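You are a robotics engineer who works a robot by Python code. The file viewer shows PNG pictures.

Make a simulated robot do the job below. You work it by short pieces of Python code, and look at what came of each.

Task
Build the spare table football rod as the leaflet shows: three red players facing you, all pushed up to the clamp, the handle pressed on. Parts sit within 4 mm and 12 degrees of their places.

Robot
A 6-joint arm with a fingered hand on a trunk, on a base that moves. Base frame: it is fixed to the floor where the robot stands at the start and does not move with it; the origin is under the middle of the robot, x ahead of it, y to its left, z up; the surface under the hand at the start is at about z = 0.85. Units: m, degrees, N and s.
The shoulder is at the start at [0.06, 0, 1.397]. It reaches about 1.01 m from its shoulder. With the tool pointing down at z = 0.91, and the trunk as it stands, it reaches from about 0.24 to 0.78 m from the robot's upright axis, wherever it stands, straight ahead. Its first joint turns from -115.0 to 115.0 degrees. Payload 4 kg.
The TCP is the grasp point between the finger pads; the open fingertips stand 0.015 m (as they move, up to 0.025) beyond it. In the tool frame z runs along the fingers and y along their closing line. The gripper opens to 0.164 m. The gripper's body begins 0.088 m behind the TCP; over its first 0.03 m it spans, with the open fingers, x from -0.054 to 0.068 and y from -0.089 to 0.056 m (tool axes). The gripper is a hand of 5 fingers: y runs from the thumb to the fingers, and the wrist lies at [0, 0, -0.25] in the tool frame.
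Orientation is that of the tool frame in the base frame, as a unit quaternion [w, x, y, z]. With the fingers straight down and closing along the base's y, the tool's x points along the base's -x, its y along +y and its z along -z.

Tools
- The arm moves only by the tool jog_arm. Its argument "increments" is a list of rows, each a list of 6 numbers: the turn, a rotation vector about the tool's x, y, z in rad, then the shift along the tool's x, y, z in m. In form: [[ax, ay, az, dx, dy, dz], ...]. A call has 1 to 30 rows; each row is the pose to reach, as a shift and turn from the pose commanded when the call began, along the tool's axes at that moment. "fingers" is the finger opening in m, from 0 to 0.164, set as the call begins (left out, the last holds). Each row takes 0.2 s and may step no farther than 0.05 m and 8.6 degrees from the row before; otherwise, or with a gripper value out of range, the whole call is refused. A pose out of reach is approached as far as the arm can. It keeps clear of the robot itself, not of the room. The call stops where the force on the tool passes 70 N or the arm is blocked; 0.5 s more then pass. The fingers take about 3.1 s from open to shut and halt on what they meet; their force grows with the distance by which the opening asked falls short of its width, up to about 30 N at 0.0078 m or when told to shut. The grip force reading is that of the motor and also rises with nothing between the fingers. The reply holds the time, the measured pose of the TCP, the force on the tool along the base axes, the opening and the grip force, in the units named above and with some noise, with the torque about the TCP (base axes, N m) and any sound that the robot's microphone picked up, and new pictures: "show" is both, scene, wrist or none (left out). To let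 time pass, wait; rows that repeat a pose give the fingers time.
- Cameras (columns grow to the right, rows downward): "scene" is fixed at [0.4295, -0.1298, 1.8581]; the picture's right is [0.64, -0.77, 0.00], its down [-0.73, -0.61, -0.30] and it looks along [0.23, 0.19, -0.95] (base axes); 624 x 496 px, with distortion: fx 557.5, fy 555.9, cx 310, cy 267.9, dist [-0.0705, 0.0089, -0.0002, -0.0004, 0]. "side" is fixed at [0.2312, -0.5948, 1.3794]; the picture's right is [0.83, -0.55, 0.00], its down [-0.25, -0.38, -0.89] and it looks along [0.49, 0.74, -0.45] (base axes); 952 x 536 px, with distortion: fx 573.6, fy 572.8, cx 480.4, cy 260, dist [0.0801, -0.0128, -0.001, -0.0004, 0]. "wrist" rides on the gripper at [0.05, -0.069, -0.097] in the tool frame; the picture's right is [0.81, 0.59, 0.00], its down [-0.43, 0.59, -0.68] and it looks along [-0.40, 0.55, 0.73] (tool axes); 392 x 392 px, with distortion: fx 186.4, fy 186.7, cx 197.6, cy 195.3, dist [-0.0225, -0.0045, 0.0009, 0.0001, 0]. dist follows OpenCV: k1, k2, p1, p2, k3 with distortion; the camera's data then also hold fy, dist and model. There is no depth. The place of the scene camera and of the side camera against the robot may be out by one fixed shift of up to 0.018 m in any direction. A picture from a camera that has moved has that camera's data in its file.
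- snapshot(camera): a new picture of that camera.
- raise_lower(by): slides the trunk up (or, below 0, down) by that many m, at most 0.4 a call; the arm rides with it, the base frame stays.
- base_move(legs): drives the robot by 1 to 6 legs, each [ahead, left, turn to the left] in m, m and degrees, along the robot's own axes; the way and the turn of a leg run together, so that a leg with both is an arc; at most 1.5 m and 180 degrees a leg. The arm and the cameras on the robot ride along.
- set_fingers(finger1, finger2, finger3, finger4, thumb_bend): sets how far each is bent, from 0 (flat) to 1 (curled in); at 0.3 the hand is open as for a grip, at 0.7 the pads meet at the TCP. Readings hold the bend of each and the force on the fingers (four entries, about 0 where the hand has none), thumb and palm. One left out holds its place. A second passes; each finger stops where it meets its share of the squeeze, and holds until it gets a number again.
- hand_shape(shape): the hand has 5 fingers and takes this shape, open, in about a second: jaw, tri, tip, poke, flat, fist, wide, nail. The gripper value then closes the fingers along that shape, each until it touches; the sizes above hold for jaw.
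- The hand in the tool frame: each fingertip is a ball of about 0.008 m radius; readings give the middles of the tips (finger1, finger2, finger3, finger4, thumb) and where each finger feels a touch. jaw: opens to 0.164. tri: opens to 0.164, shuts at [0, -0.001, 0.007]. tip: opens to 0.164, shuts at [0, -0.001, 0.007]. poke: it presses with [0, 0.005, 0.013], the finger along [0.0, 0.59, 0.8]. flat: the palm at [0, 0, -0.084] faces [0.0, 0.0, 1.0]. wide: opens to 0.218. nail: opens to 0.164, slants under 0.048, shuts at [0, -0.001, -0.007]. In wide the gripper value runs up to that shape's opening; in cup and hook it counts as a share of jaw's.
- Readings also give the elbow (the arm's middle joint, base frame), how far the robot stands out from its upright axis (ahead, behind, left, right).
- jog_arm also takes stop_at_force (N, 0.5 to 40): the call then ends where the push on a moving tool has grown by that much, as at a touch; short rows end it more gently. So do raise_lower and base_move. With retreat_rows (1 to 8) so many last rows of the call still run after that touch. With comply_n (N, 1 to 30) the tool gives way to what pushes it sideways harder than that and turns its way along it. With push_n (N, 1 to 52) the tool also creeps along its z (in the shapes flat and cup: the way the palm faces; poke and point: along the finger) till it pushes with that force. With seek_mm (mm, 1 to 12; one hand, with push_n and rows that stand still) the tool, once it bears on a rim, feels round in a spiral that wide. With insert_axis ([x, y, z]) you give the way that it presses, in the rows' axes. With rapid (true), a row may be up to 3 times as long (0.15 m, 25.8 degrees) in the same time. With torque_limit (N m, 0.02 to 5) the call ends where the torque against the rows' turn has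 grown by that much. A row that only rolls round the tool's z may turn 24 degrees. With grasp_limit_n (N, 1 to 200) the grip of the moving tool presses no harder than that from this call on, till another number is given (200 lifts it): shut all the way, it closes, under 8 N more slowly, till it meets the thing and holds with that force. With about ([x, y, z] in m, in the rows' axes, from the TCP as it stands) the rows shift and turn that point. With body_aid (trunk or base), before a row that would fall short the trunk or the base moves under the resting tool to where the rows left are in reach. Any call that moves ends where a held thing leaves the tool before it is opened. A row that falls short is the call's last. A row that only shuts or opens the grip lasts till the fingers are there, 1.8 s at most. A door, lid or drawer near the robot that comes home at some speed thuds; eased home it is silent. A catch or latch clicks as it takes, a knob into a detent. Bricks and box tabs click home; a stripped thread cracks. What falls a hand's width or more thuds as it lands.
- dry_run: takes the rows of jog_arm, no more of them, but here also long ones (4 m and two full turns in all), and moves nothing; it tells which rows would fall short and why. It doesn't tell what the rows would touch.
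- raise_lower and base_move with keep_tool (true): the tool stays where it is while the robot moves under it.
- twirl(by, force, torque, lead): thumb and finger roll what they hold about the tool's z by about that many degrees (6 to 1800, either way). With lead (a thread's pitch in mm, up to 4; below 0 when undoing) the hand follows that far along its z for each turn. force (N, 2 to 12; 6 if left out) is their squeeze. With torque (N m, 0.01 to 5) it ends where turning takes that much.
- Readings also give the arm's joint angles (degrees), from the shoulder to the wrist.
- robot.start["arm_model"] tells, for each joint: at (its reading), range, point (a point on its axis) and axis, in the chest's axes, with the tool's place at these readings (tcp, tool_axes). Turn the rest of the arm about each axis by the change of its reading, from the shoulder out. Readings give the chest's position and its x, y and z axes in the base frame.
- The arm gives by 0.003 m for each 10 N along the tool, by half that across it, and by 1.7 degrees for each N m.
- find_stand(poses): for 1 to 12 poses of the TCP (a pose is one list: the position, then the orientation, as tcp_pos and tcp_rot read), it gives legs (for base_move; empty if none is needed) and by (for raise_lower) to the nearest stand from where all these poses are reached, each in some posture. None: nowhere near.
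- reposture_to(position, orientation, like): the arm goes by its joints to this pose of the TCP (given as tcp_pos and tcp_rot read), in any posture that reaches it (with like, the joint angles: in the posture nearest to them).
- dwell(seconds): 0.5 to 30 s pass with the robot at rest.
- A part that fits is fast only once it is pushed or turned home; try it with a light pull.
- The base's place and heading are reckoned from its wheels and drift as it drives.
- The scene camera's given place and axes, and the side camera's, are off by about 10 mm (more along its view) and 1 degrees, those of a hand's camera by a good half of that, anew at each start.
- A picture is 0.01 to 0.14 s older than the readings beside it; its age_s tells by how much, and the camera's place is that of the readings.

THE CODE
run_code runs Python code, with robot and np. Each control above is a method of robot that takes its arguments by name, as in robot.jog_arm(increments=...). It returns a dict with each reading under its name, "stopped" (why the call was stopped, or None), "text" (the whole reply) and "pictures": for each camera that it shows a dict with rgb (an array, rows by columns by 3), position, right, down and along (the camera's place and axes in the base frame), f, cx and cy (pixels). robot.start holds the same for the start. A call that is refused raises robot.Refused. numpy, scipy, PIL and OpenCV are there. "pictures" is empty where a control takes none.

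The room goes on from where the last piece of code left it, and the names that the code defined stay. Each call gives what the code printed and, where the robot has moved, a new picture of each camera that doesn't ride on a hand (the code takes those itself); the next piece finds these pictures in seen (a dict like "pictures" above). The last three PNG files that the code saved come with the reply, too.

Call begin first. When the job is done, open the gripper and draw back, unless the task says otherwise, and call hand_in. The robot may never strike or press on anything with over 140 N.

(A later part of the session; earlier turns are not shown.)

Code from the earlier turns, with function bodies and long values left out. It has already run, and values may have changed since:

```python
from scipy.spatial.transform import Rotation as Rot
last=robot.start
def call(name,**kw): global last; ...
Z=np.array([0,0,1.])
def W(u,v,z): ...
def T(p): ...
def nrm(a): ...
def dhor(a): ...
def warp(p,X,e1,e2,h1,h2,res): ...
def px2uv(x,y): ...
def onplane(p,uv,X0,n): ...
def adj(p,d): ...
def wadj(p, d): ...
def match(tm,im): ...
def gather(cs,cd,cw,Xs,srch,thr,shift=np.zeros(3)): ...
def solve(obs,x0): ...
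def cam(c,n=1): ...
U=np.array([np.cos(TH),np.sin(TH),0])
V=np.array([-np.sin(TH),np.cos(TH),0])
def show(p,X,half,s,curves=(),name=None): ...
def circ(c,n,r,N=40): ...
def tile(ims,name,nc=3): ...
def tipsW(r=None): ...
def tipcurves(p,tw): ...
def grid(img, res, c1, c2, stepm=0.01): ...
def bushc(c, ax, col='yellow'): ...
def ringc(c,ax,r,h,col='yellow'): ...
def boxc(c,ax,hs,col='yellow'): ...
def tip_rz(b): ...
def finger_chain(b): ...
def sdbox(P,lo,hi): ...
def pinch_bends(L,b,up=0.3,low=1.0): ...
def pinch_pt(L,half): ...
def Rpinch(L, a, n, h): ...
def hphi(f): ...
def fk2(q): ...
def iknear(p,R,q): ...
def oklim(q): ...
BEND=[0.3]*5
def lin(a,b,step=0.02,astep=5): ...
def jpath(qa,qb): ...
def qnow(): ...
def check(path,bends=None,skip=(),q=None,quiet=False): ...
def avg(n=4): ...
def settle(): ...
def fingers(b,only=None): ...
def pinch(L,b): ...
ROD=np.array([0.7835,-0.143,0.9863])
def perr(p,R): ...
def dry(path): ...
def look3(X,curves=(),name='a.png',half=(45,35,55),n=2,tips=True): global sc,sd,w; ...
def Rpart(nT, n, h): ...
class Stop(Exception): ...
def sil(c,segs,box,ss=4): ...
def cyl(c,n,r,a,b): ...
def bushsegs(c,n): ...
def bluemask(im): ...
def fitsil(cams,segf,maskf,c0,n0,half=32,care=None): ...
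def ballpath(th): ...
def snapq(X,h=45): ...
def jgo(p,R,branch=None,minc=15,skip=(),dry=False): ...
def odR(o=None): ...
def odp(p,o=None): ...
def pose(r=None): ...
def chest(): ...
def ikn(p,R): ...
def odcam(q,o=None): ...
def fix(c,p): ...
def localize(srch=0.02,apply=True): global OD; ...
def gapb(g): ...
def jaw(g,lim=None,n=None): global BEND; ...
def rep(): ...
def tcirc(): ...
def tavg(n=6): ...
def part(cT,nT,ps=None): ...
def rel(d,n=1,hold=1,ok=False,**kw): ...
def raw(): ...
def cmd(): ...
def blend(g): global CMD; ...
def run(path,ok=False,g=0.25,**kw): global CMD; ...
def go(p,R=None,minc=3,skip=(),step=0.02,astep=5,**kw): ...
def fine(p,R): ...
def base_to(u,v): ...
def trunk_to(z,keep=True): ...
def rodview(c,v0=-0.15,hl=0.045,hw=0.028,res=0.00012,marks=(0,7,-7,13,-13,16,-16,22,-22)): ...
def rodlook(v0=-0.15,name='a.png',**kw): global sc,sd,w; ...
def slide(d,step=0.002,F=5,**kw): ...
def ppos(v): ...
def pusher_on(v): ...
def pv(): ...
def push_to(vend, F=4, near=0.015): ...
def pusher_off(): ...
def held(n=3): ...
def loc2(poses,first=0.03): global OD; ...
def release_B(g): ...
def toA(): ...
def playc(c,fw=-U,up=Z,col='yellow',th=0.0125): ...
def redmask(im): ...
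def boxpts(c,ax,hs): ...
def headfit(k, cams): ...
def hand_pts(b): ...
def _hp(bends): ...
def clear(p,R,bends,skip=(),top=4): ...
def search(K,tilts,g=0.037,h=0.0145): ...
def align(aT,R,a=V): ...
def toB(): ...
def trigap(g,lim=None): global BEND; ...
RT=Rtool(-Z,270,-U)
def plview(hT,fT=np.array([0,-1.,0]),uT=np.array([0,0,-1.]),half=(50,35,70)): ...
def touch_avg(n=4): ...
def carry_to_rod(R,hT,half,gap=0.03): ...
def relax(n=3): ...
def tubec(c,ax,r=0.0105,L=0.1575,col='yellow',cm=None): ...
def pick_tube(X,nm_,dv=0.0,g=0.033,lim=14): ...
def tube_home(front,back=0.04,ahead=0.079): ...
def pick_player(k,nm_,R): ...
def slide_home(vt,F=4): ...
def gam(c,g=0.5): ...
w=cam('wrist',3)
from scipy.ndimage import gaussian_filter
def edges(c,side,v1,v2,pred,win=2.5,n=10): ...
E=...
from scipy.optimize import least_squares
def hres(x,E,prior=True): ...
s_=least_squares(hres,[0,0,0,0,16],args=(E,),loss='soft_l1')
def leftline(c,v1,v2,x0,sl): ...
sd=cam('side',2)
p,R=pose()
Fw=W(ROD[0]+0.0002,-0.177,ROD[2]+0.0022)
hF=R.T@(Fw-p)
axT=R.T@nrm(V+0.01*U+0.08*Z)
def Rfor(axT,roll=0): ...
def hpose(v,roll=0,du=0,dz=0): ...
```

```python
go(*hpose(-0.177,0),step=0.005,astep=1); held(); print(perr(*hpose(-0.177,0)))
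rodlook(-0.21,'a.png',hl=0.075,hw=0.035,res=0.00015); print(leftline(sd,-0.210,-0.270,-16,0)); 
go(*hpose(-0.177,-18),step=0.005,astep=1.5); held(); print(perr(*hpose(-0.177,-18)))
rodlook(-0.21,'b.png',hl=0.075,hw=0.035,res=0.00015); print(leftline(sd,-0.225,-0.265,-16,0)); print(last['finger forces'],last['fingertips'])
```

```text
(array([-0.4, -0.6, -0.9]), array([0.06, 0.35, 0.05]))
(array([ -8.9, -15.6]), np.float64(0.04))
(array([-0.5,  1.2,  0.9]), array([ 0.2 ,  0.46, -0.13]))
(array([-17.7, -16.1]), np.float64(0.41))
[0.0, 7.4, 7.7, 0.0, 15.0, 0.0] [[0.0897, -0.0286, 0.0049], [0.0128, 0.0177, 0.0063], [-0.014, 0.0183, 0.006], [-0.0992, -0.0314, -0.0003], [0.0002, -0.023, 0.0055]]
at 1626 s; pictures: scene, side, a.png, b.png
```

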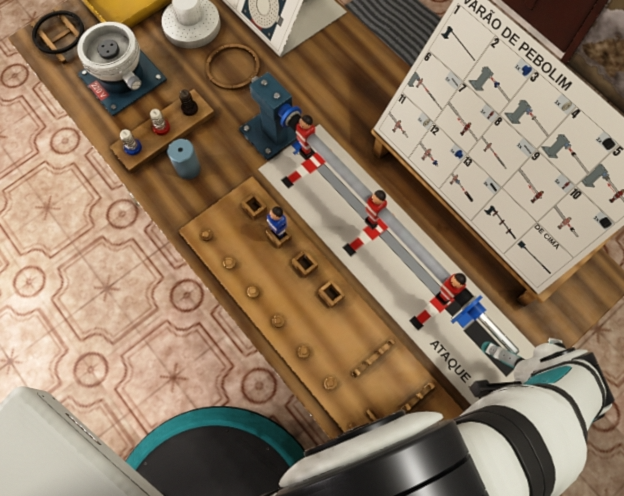

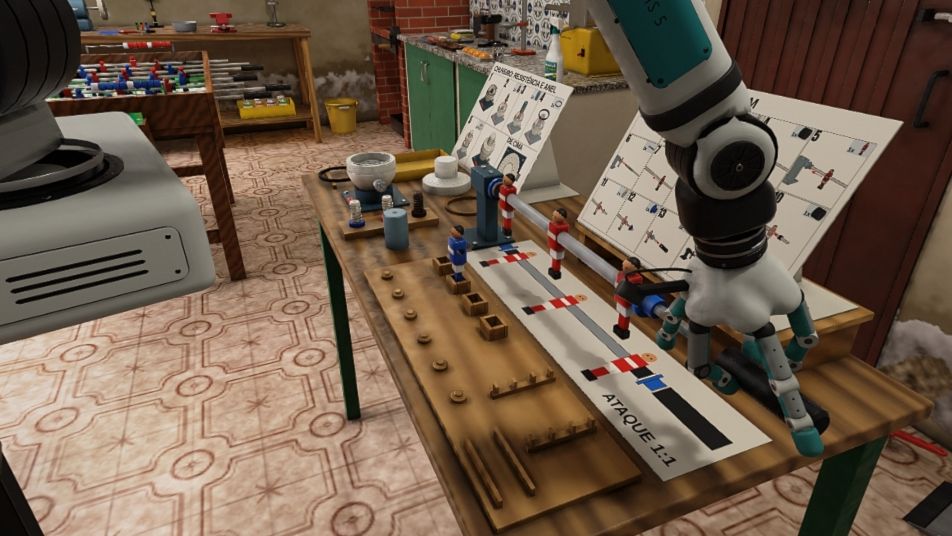

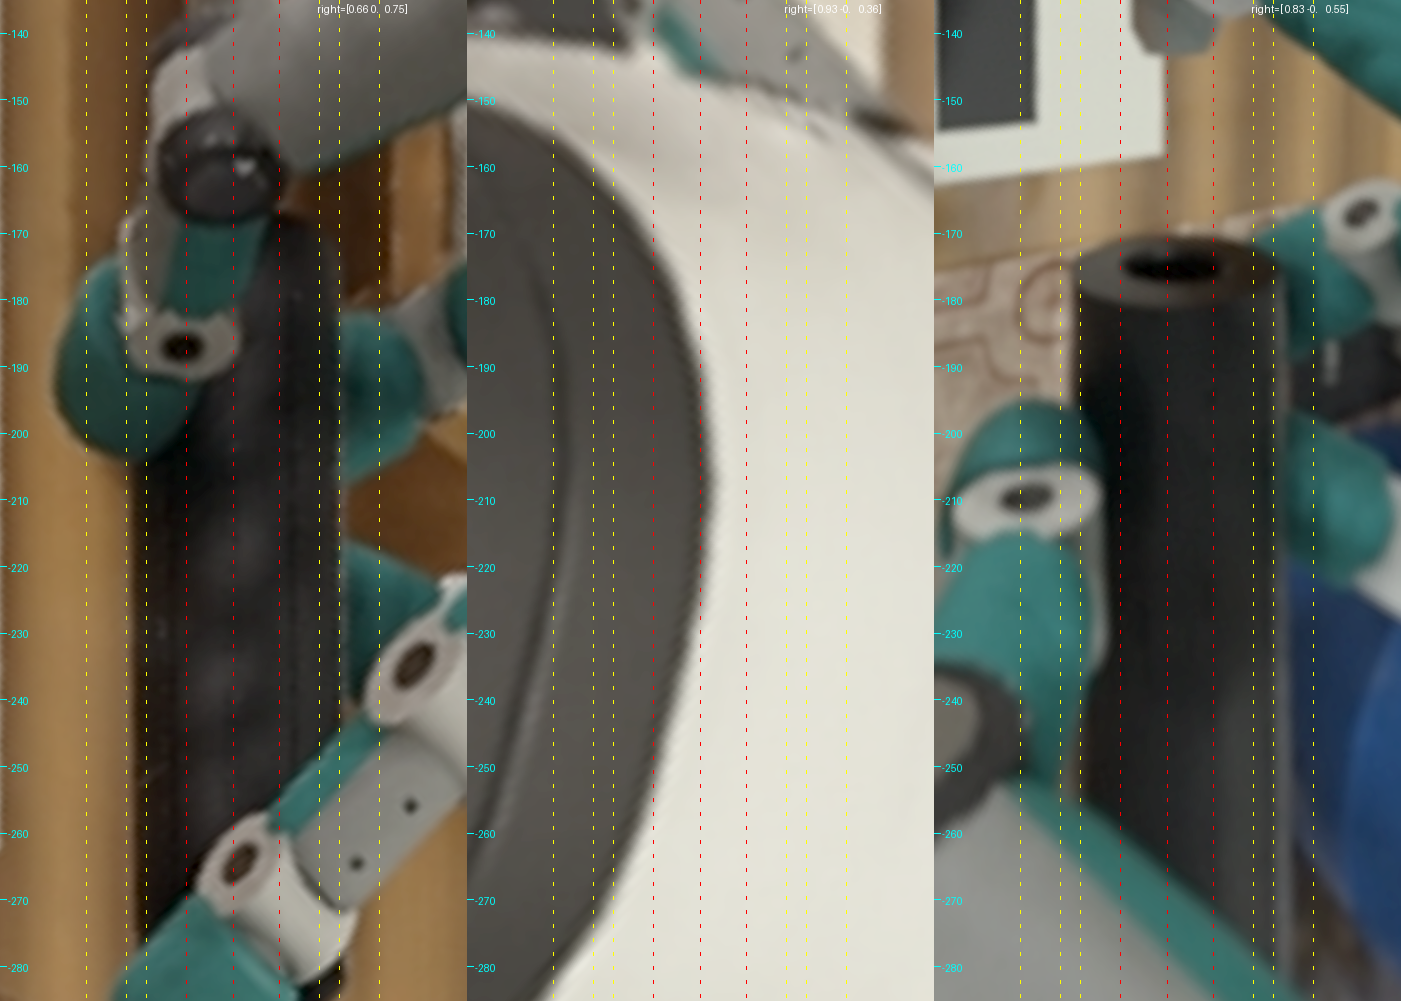

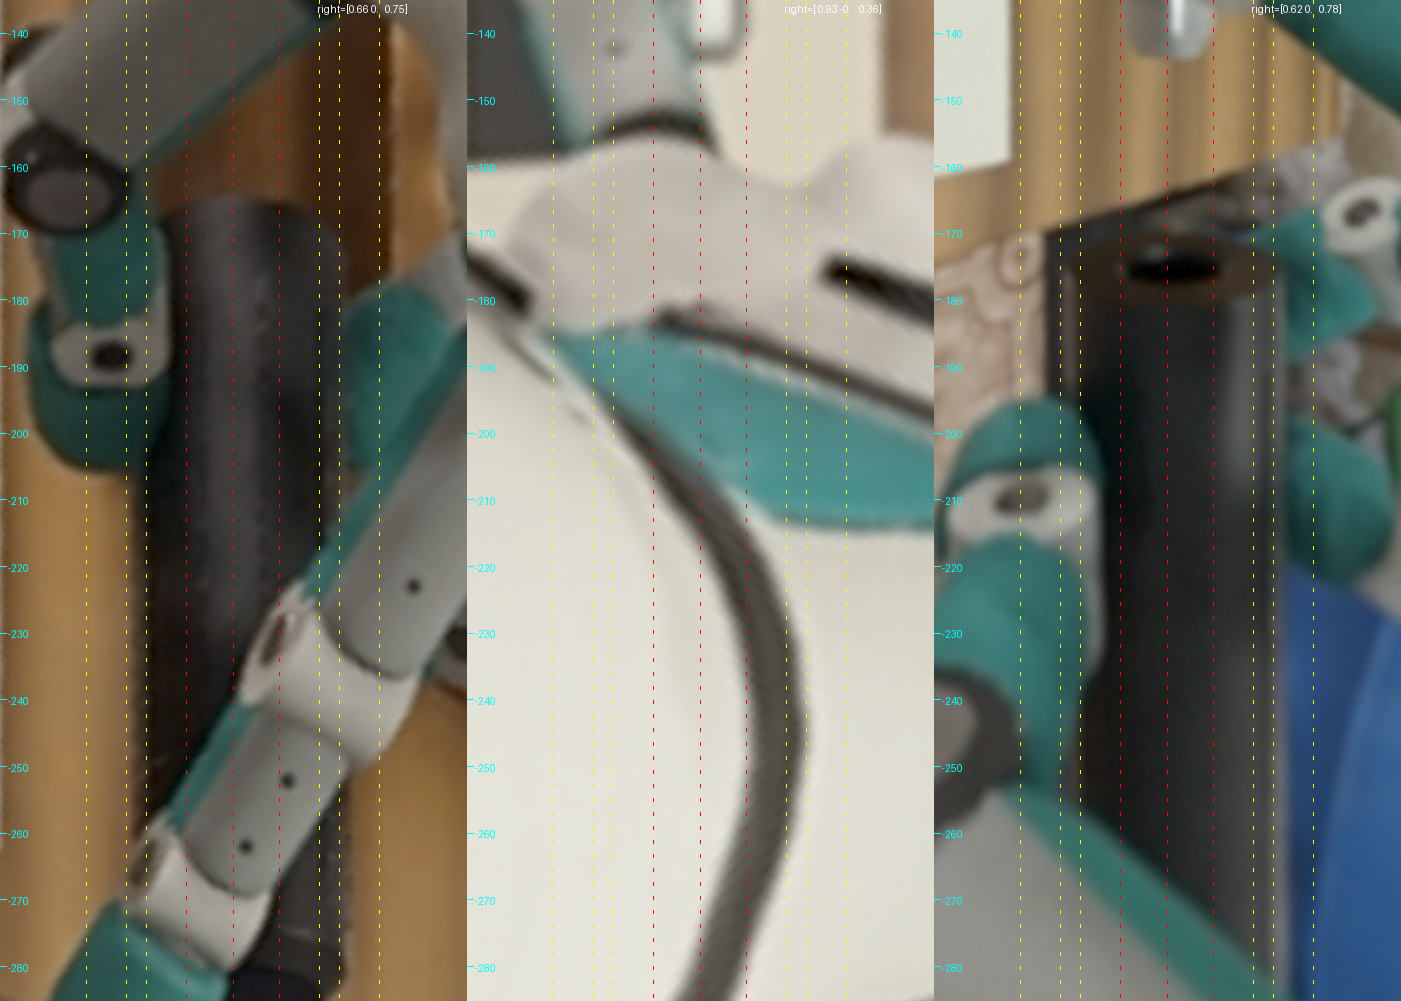

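```python
go(*hpose(-0.150,-18,-0.0003,-0.0005),step=0.004,minc=0,stop_at_force=3); held(); print(perr(*hpose(-0.150,-18)))
rodlook(-0.16,'a.png',hl=0.05,hw=0.028,res=0.00011); print(last['finger forces'],T(last['mean force']))
for v in(-0.12,-0.11,-0.10,-0.09):
    print(v,[clear(*hpose(v,-18),[b,0.63,0.63,0.17,0.62]) for b in(0.26,0.0)])
```

```text
(array([-0.1, -0.3,  0.2]), array([-0.11,  0.1 ,  0.02]))
[0.0, 7.1, 8.0, 0.1, 15.0, 0.0] [-0.2675  0.3977 -0.57  ]
-0.12 [[('rod', (5.7, 'f2.2')), ('plr3', (30.2, 'f1.2')), ('tubes', (46.7, 'f1.2')), ('shelf', (94.8, 'f2.2'))], [('rod', (5.7, 'f2.2')), ('plr3', (16.8, 'f1.2')), ('tubes', (30.6, 'f1.2')), ('shelf', (94.8, 'f2.2'))]]
-0.11 [[('rod', (5.7, 'f2.2')), ('plr3', (20.6, 'f1.2')), ('tubes', (37.1, 'f1.2')), ('shelf', (93.8, 'f2.2'))], [('rod', (5.7, 'f2.2')), ('plr3', (12.1, 'f1.2')), ('tubes', (23.0, 'f1.2')), ('shelf', (93.8, 'f2.2'))]]
-0.1 [[('rod', (5.6, 'f3.2')), ('plr3', (11.4, 'f1.2')), ('tubes', (27.6, 'f1.2')), ('shelf', (93.7, 'f2.2'))], [('rod', (5.6, 'f3.2')), ('plr3', (11.1, 'f1.2')), ('tubes', (17.1, 'f1.2')), ('shelf', (93.7, 'f2.2'))]]
-0.09 [[('plr3', (3.4, 'f1.2')), ('rod', (5.6, 'f3.2')), ('tubes', (18.6, 'f1.2')), ('shelf', (93.7, 'f2.2'))], [('rod', (5.6, 'f3.2')), ('plr3', (11.1, 'f1.2')), ('tubes', (14.2, 'f1.2')), ('shelf', (93.7, 'f2.2'))]]
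at 1628 s; pictures: scene, side, a.png
```

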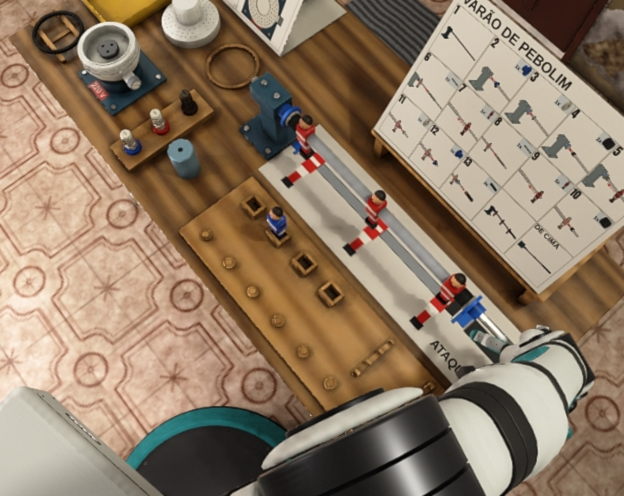

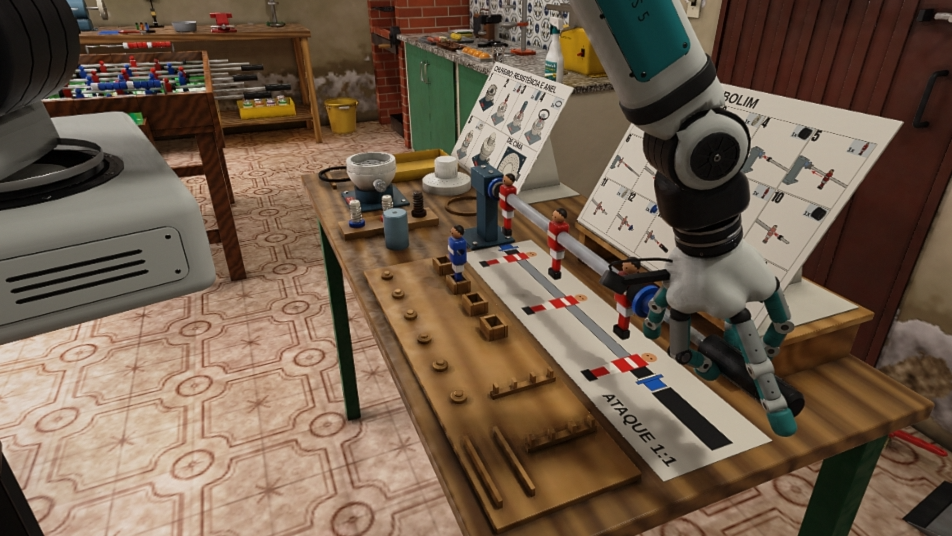

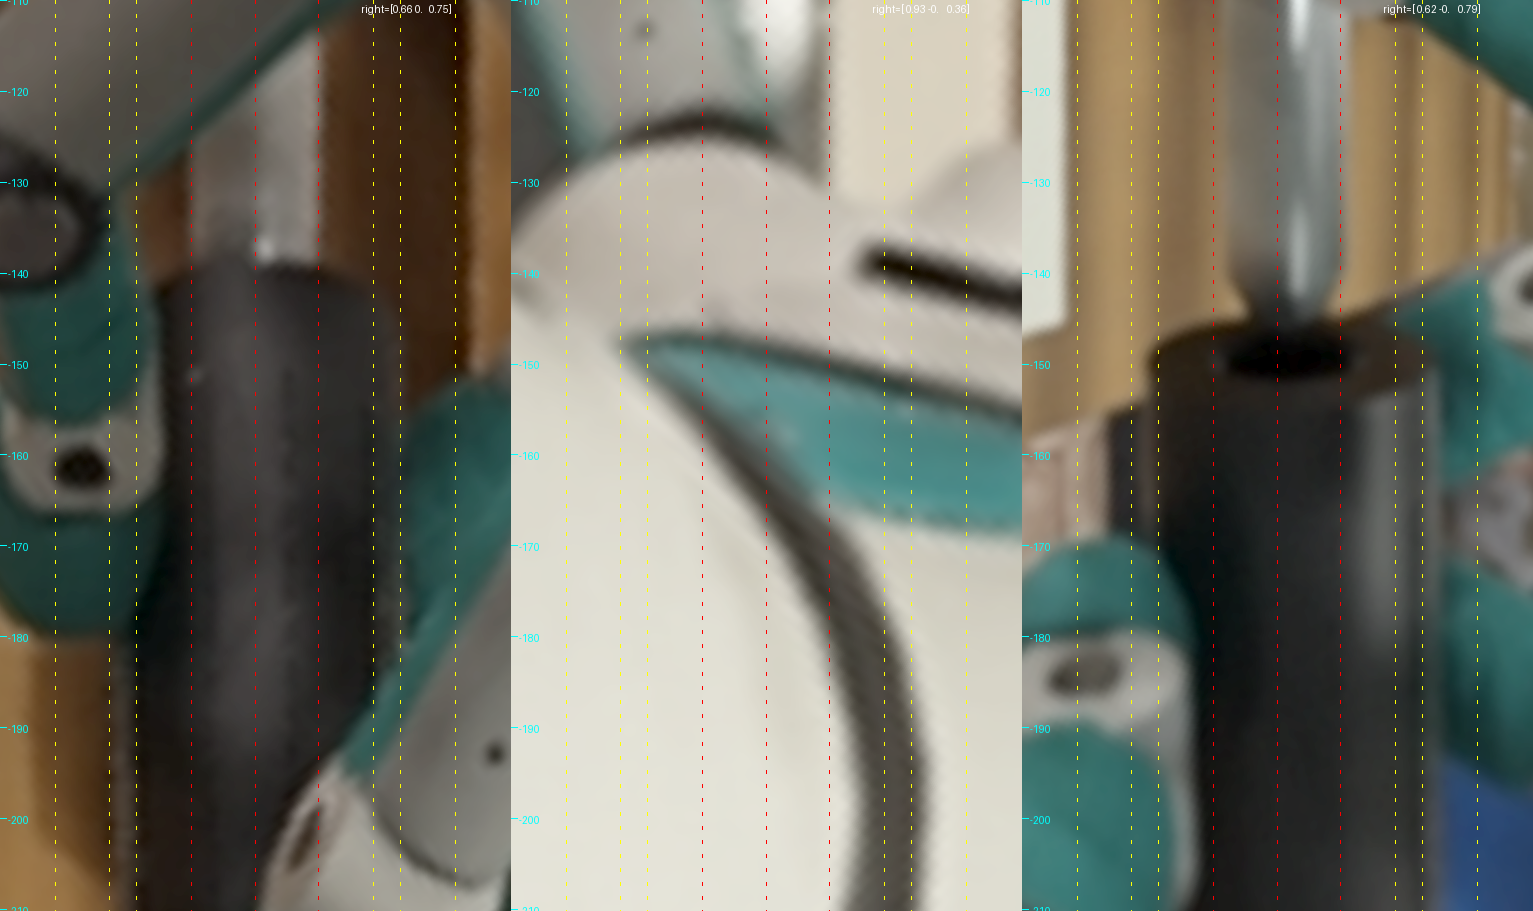

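```python
r=slide(V*0.014,0.0012,F=4); held()
if not r['stopped']:
    relax(2); r=slide(V*0.012,0.0015,F=4); held(); relax(2)
print('front',T(pose()[0]+pose()[1]@hF), last.get('ft_torque'))
rodlook(-0.13,'a.png',hl=0.075,hw=0.035,res=0.00015)
```

```text
at [ 0.7845 -0.1591  0.9906] F [ 0.7  0.  -1. ] ff [0.1, 7.6, 7.7, 0.1, 14.7, 0.0]
relaxed [-0.1 -0.3 -0.4] [ 0.7856 -0.1585  0.9895]
at [ 0.7853 -0.1459  0.9902] F [-1.  -0.4 -1.6] ff [0.0, 6.9, 7.0, 0.1, 15.0, 0.0]
relaxed [ 0.3  0.3 -0.8] [ 0.7851 -0.1477  0.9898]
front [ 0.7833 -0.124   0.9855] None
at 1639 s; pictures: scene, side, a.png
```

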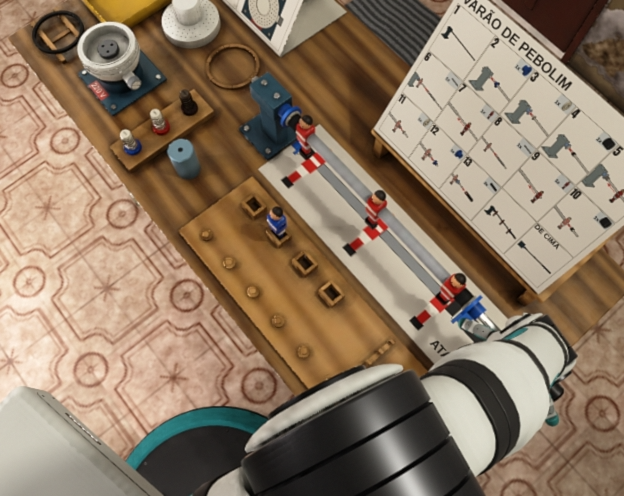

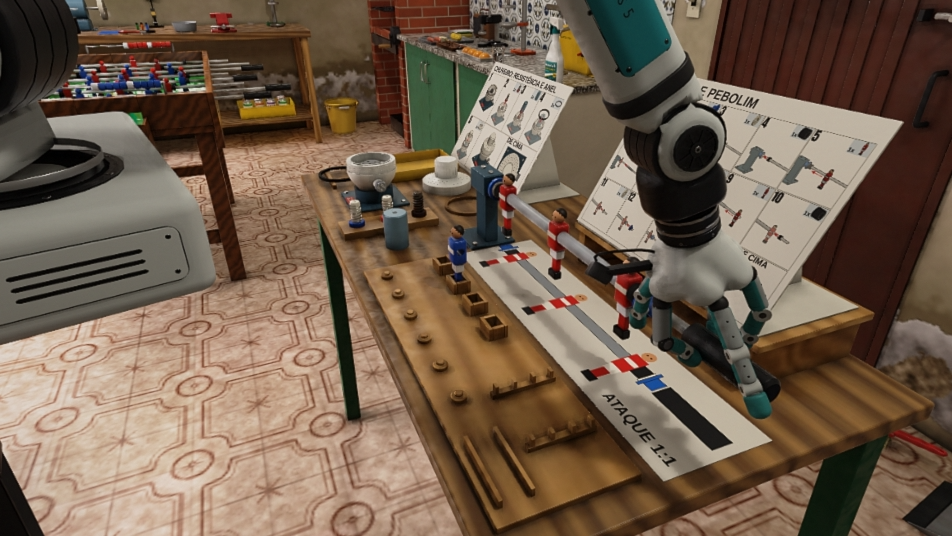

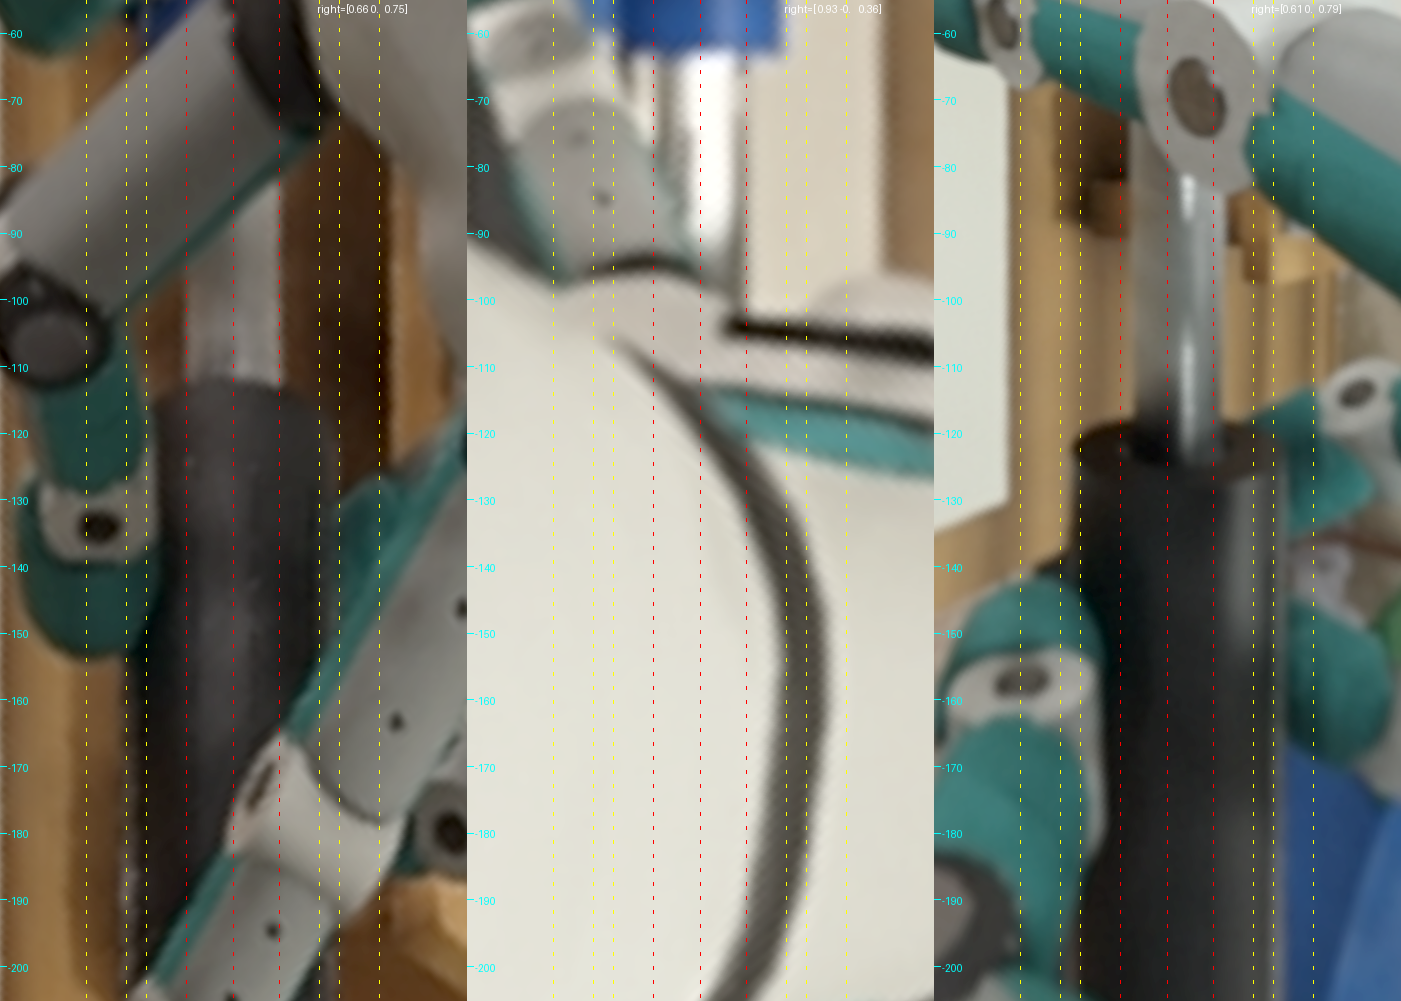

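```python
call('set_fingers',finger1=0.0); BEND[0]=0.0; call('dwell',seconds=0.5); print(last['finger forces'],last['bend'],last['fingertips'],T(last['mean force']))
print(T(tipsW())-ROD*np.array([1,0,1]))
```

```text
[0.0, 7.8, 7.4, 0.0, 14.7, 0.1] [0.11, 0.63, 0.63, 0.17, 0.62] [[0.1071, -0.0353, -0.0062], [0.0131, 0.0182, 0.0072], [-0.0143, 0.0196, 0.0065], [-0.0992, -0.0314, -0.0003], [0.0003, -0.0236, 0.0058]] [ 0.9082  0.3119 -0.66  ]
[[-0.0319 -0.0407 -0.01  ]
 [ 0.0213 -0.1351  0.0012]
 [ 0.022  -0.1624  0.0045]
 [-0.0302 -0.2468  0.0021]
 [-0.0191 -0.1481 -0.0093]]
at 1641 s; pictures: scene, side
```

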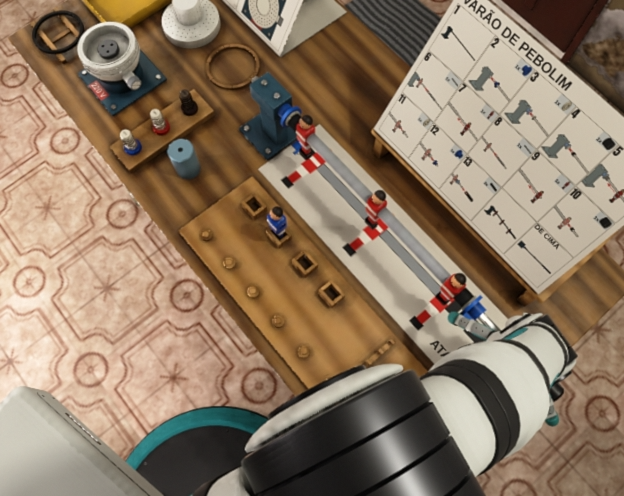

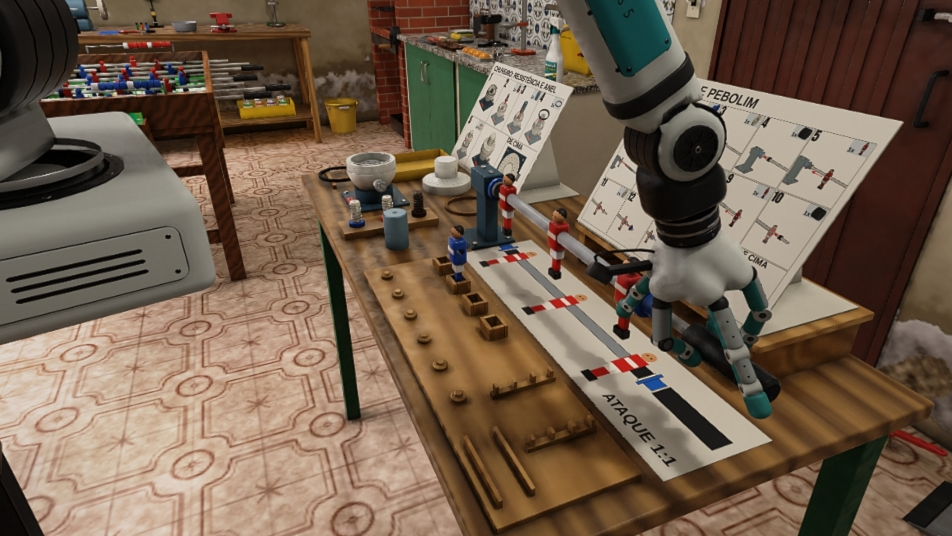

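```python
call('set_fingers',finger1=0.0); call('dwell',seconds=1.0); print(last['finger forces'],last['bend'],last['fingertips'][0],T(last['mean force']))
print(T(tipsW())[0]-ROD*np.array([1,0,1]))
rodlook(-0.05,'a.png',hl=0.06,hw=0.055,res=0.0002)
```

```text
[0.0, 7.9, 7.5, 0.0, 14.6, 0.0] [0.0, 0.63, 0.63, 0.17, 0.62] [0.1116, -0.0357, -0.0114] [ 0.9725  0.1306 -0.21  ]
[-0.0338 -0.0358 -0.0056]
at 1643 s; pictures: scene, side, a.png
```

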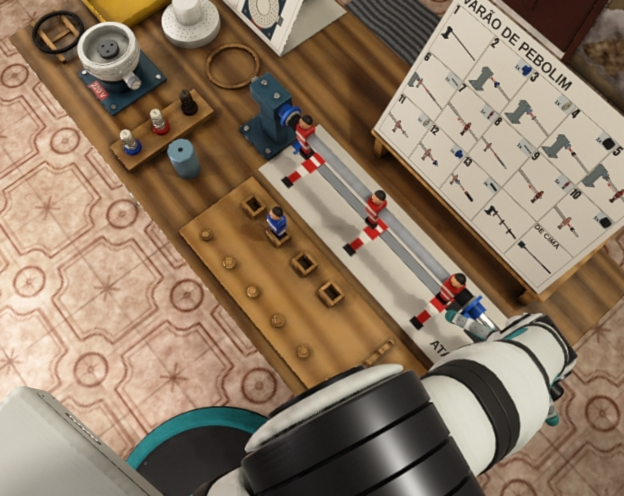

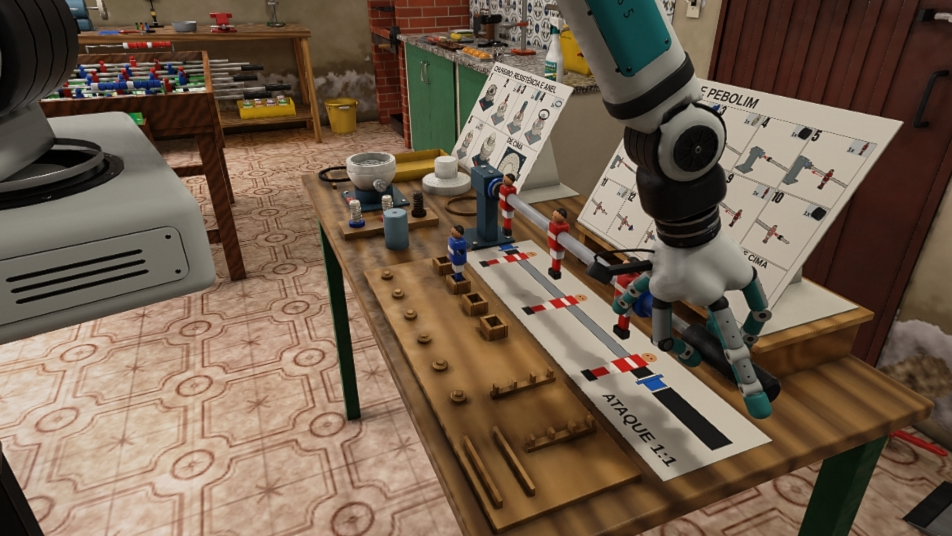

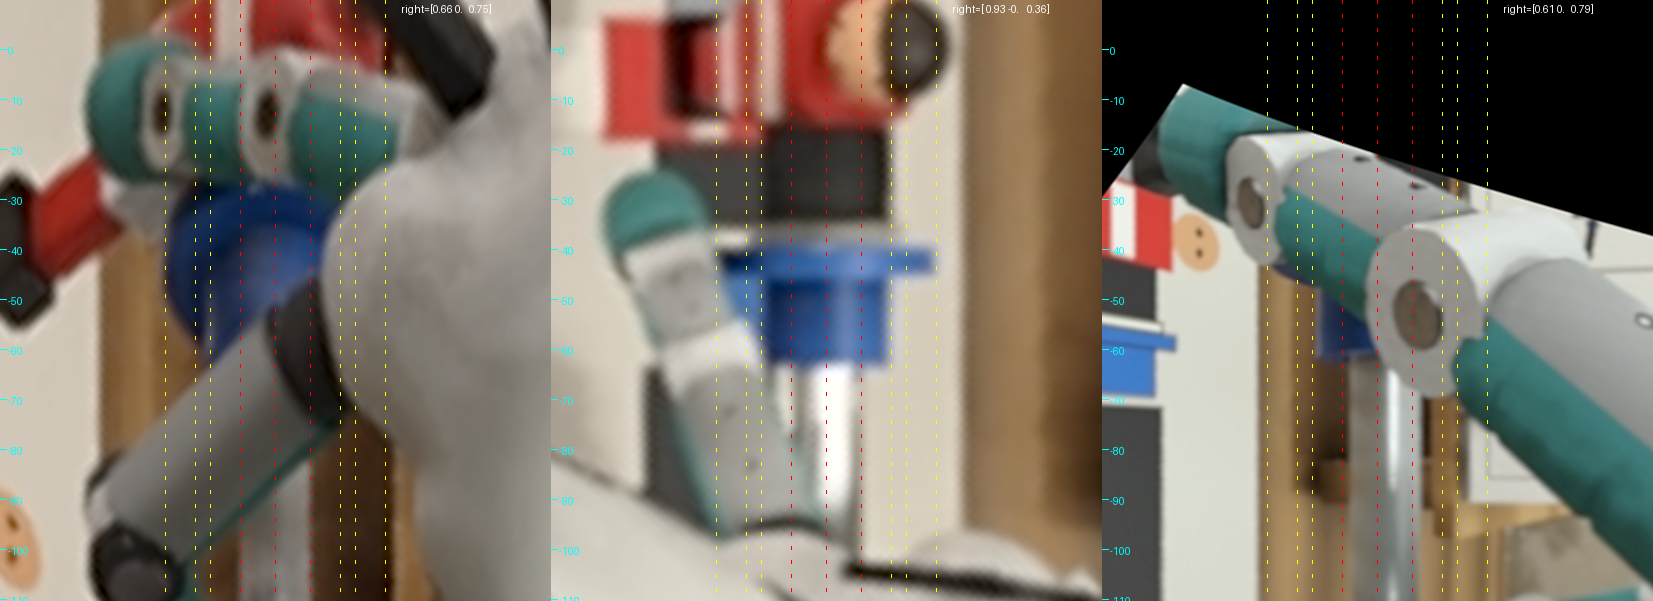

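```python
def front(): 
    p,R=pose(); return T(p+R@hF)
for k in range(3):
    r=slide(V*0.011,0.0015,F=4); held(); print('front',front().round(4))
    if r['stopped'] or last['finger forces'][0]>0.5: break
    relax(2)
print([k for k in last.keys()])
rodlook(-0.07,'a.png',hl=0.09,hw=0.055,res=0.0002)
```

```text
at [ 0.7851 -0.1368  0.9884] F [ 1.3 -0.3 -0.2] ff [0.1, 7.6, 7.7, 0.1, 14.3, 0.1]
front [ 0.7834 -0.1131  0.984 ]
relaxed [-0.   0.  -1.4] [ 0.7846 -0.1361  0.9885]
at [ 0.7849 -0.1261  0.9875] F [-0.3 -0.6 -0.2] ff [0.2, 7.2, 7.3, 0.1, 14.8, 0.2]
front [ 0.7832 -0.1023  0.9831]
relaxed [-0.8 -0.5 -0.1] [ 0.7849 -0.1261  0.9875]
at [ 0.785  -0.115   0.9886] F [ 1.2 -0.1 -1.8] ff [0.0, 7.7, 7.5, 0.0, 14.6, 0.0]
front [ 0.7833 -0.0912  0.9842]
relaxed [-0.3 -0.4 -1.1] [ 0.7862 -0.1146  0.9885]
['stopped', 'text', 'time_s', 'tcp_pos', 'tcp_rot', 'ft_force', 'mean force', 'moment', 'finger_gap', 'grip_force', 'shape', 'bend', 'finger forces', 'fingertips', 'touch', 'joint angles', 'elbow', 'trunk travel left (down, up)', 'robot x, y, heading', 'stands out', 'chest position', 'chest axes', 'pictures']
at 1657 s; pictures: scene, side, a.png
```

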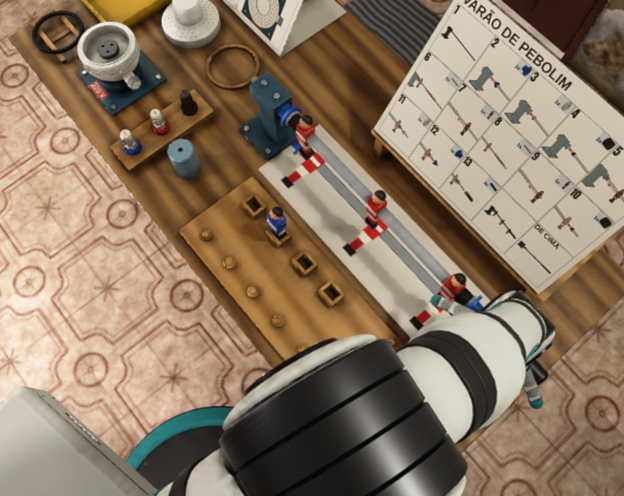

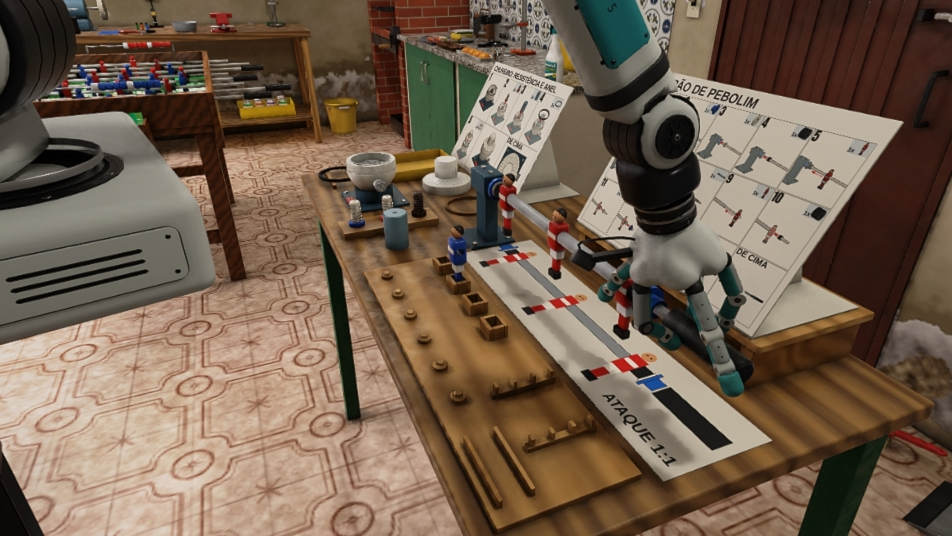

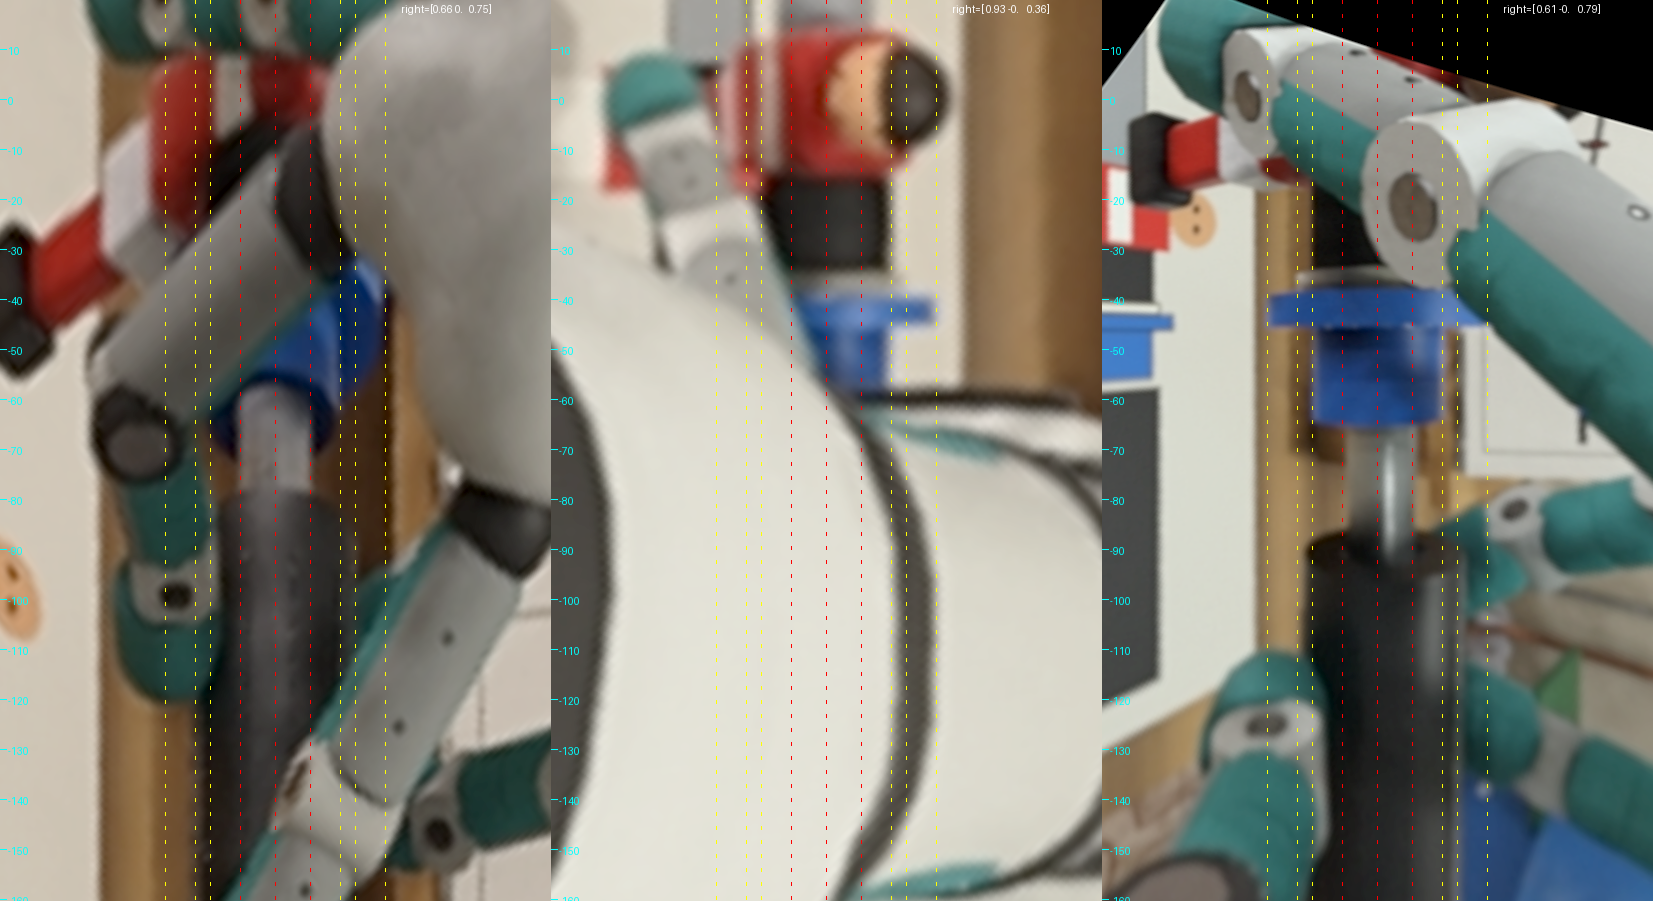

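```python
p,R=cmd()
def flange_clear(p,R,b):
    H,nm=hand_pts(b); P=T(p+H[:,:3]@R.T); rr=np.hypot(P[:,0]-ROD[0],P[:,2]-ROD[2])
    d=np.hypot(np.maximum(rr-0.022,0),np.maximum(np.abs(P[:,1]+0.042)-0.003,0))-H[:,3]; i=d.argmin(); return round(d[i]*1000,1),nm[i]
B=[0,0.63,0.63,0.17,0.62]
for d in(0,0.01,0.02,0.028): print(d,clear(p+V*d,R,B),flange_clear(p+V*d,R,B))
for k in range(2):
    r=slide(V*0.009,0.0012,F=5); held(); print('front',front().round(4))
    if r['stopped'] or last['finger forces'][0]>0.5: break
    relax(2)
print(last['text'])
rodlook(-0.07,'a.png',hl=0.06,hw=0.04,res=0.00015)
```

```text
0 [('rod', (5.4, 'f3.2')), ('plr3', (10.9, 'f1.2')), ('tubes', (14.2, 'f1.2')), ('shelf', (92.2, 'f2.2'))] (np.float64(15.0), 'f1.1')
0.01 [('rod', (5.4, 'f3.2')), ('plr3', (10.9, 'f1.2')), ('tubes', (13.9, 'f1.2')), ('shelf', (92.2, 'f2.2'))] (np.float64(21.5), 'f1.1')
0.02 [('rod', (5.4, 'f3.2')), ('plr3', (11.0, 'f1.1')), ('tubes', (13.9, 'f1.2')), ('shelf', (92.2, 'f2.2'))] (np.float64(18.4), 'f2.1')
0.028 [('rod', (5.4, 'f3.2')), ('plr3', (11.1, 'f1.1')), ('tubes', (13.9, 'f1.2')), ('shelf', (92.2, 'f2.2'))] (np.float64(11.5), 'f2.1')
at [ 0.7852 -0.1061  0.9883] F [-0.9 -1.4  1.7] ff [0.0, 7.0, 7.2, 0.0, 14.5, 0.0]
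front [ 0.7835 -0.0823  0.9839]
relaxed [ 0.2 -0.4  0.3] [ 0.7852 -0.1052  0.9888]
at [ 0.7848 -0.0965  0.9883] F [-0.3 -0.5 -0. ] ff [0.0, 7.0, 7.4, 0.1, 14.4, 0.0]
front [ 0.7831 -0.0728  0.9839]
relaxed [ 0.1 -0.   0.1] [ 0.7849 -0.0965  0.9883]
time_s: 1665.1
tcp_pos: [0.7392, -0.2018, 0.9883]
tcp_rot: [0.146, 0.743, 0.649, 0.072]
ft_force: [-0.5, -0.3, 0.1]
mean force: [0.06, -0.05, 0.1]
moment: [-0.05, -0.01, 0.0]
finger_gap: 0.0989
grip_force: 14.5
shape: fingers
bend: [0.0, 0.63, 0.63, 0.17, 0.62]
finger forces: [0.0, 6.9, 7.5, 0.0, 14.5, 0.0]
fingertips: [[0.1116, -0.0357, -0.0114], [0.0131, 0.0182, 0.0072], [-0.0143, 0.0196, 0.0065], [-0.0992, -0.0314, -0.0003], [0.0003, -0.0236, 0.0058]]
touch: [-, [0.0133, 0.0123, 0.0046], [-0.0137, 0.013, 0.0051], -, [0.0002, -0.0177, 0.0045]]
joint angles: [19.2, 45.7, 0.0, 102.0, -10.7, 14.0, 3.4]
elbow: [0.4212, -0.1113, 1.5451]
trunk travel left (down, up): [-0.857, 0.133]
robot x, y, heading: [0.0897, -0.043, 5.0]
stands out: [0.684, 0.31, 0.308, 0.315]
chest position: [0.0944, -0.0449, 1.329]
chest axes: [[0.9964, 0.0848, -0.0018], [-0.0848, 0.9964, -0.0001], [0.0017, 0.0002, 1.0]]
at 1665 s; pictures: scene, side, a.png
```

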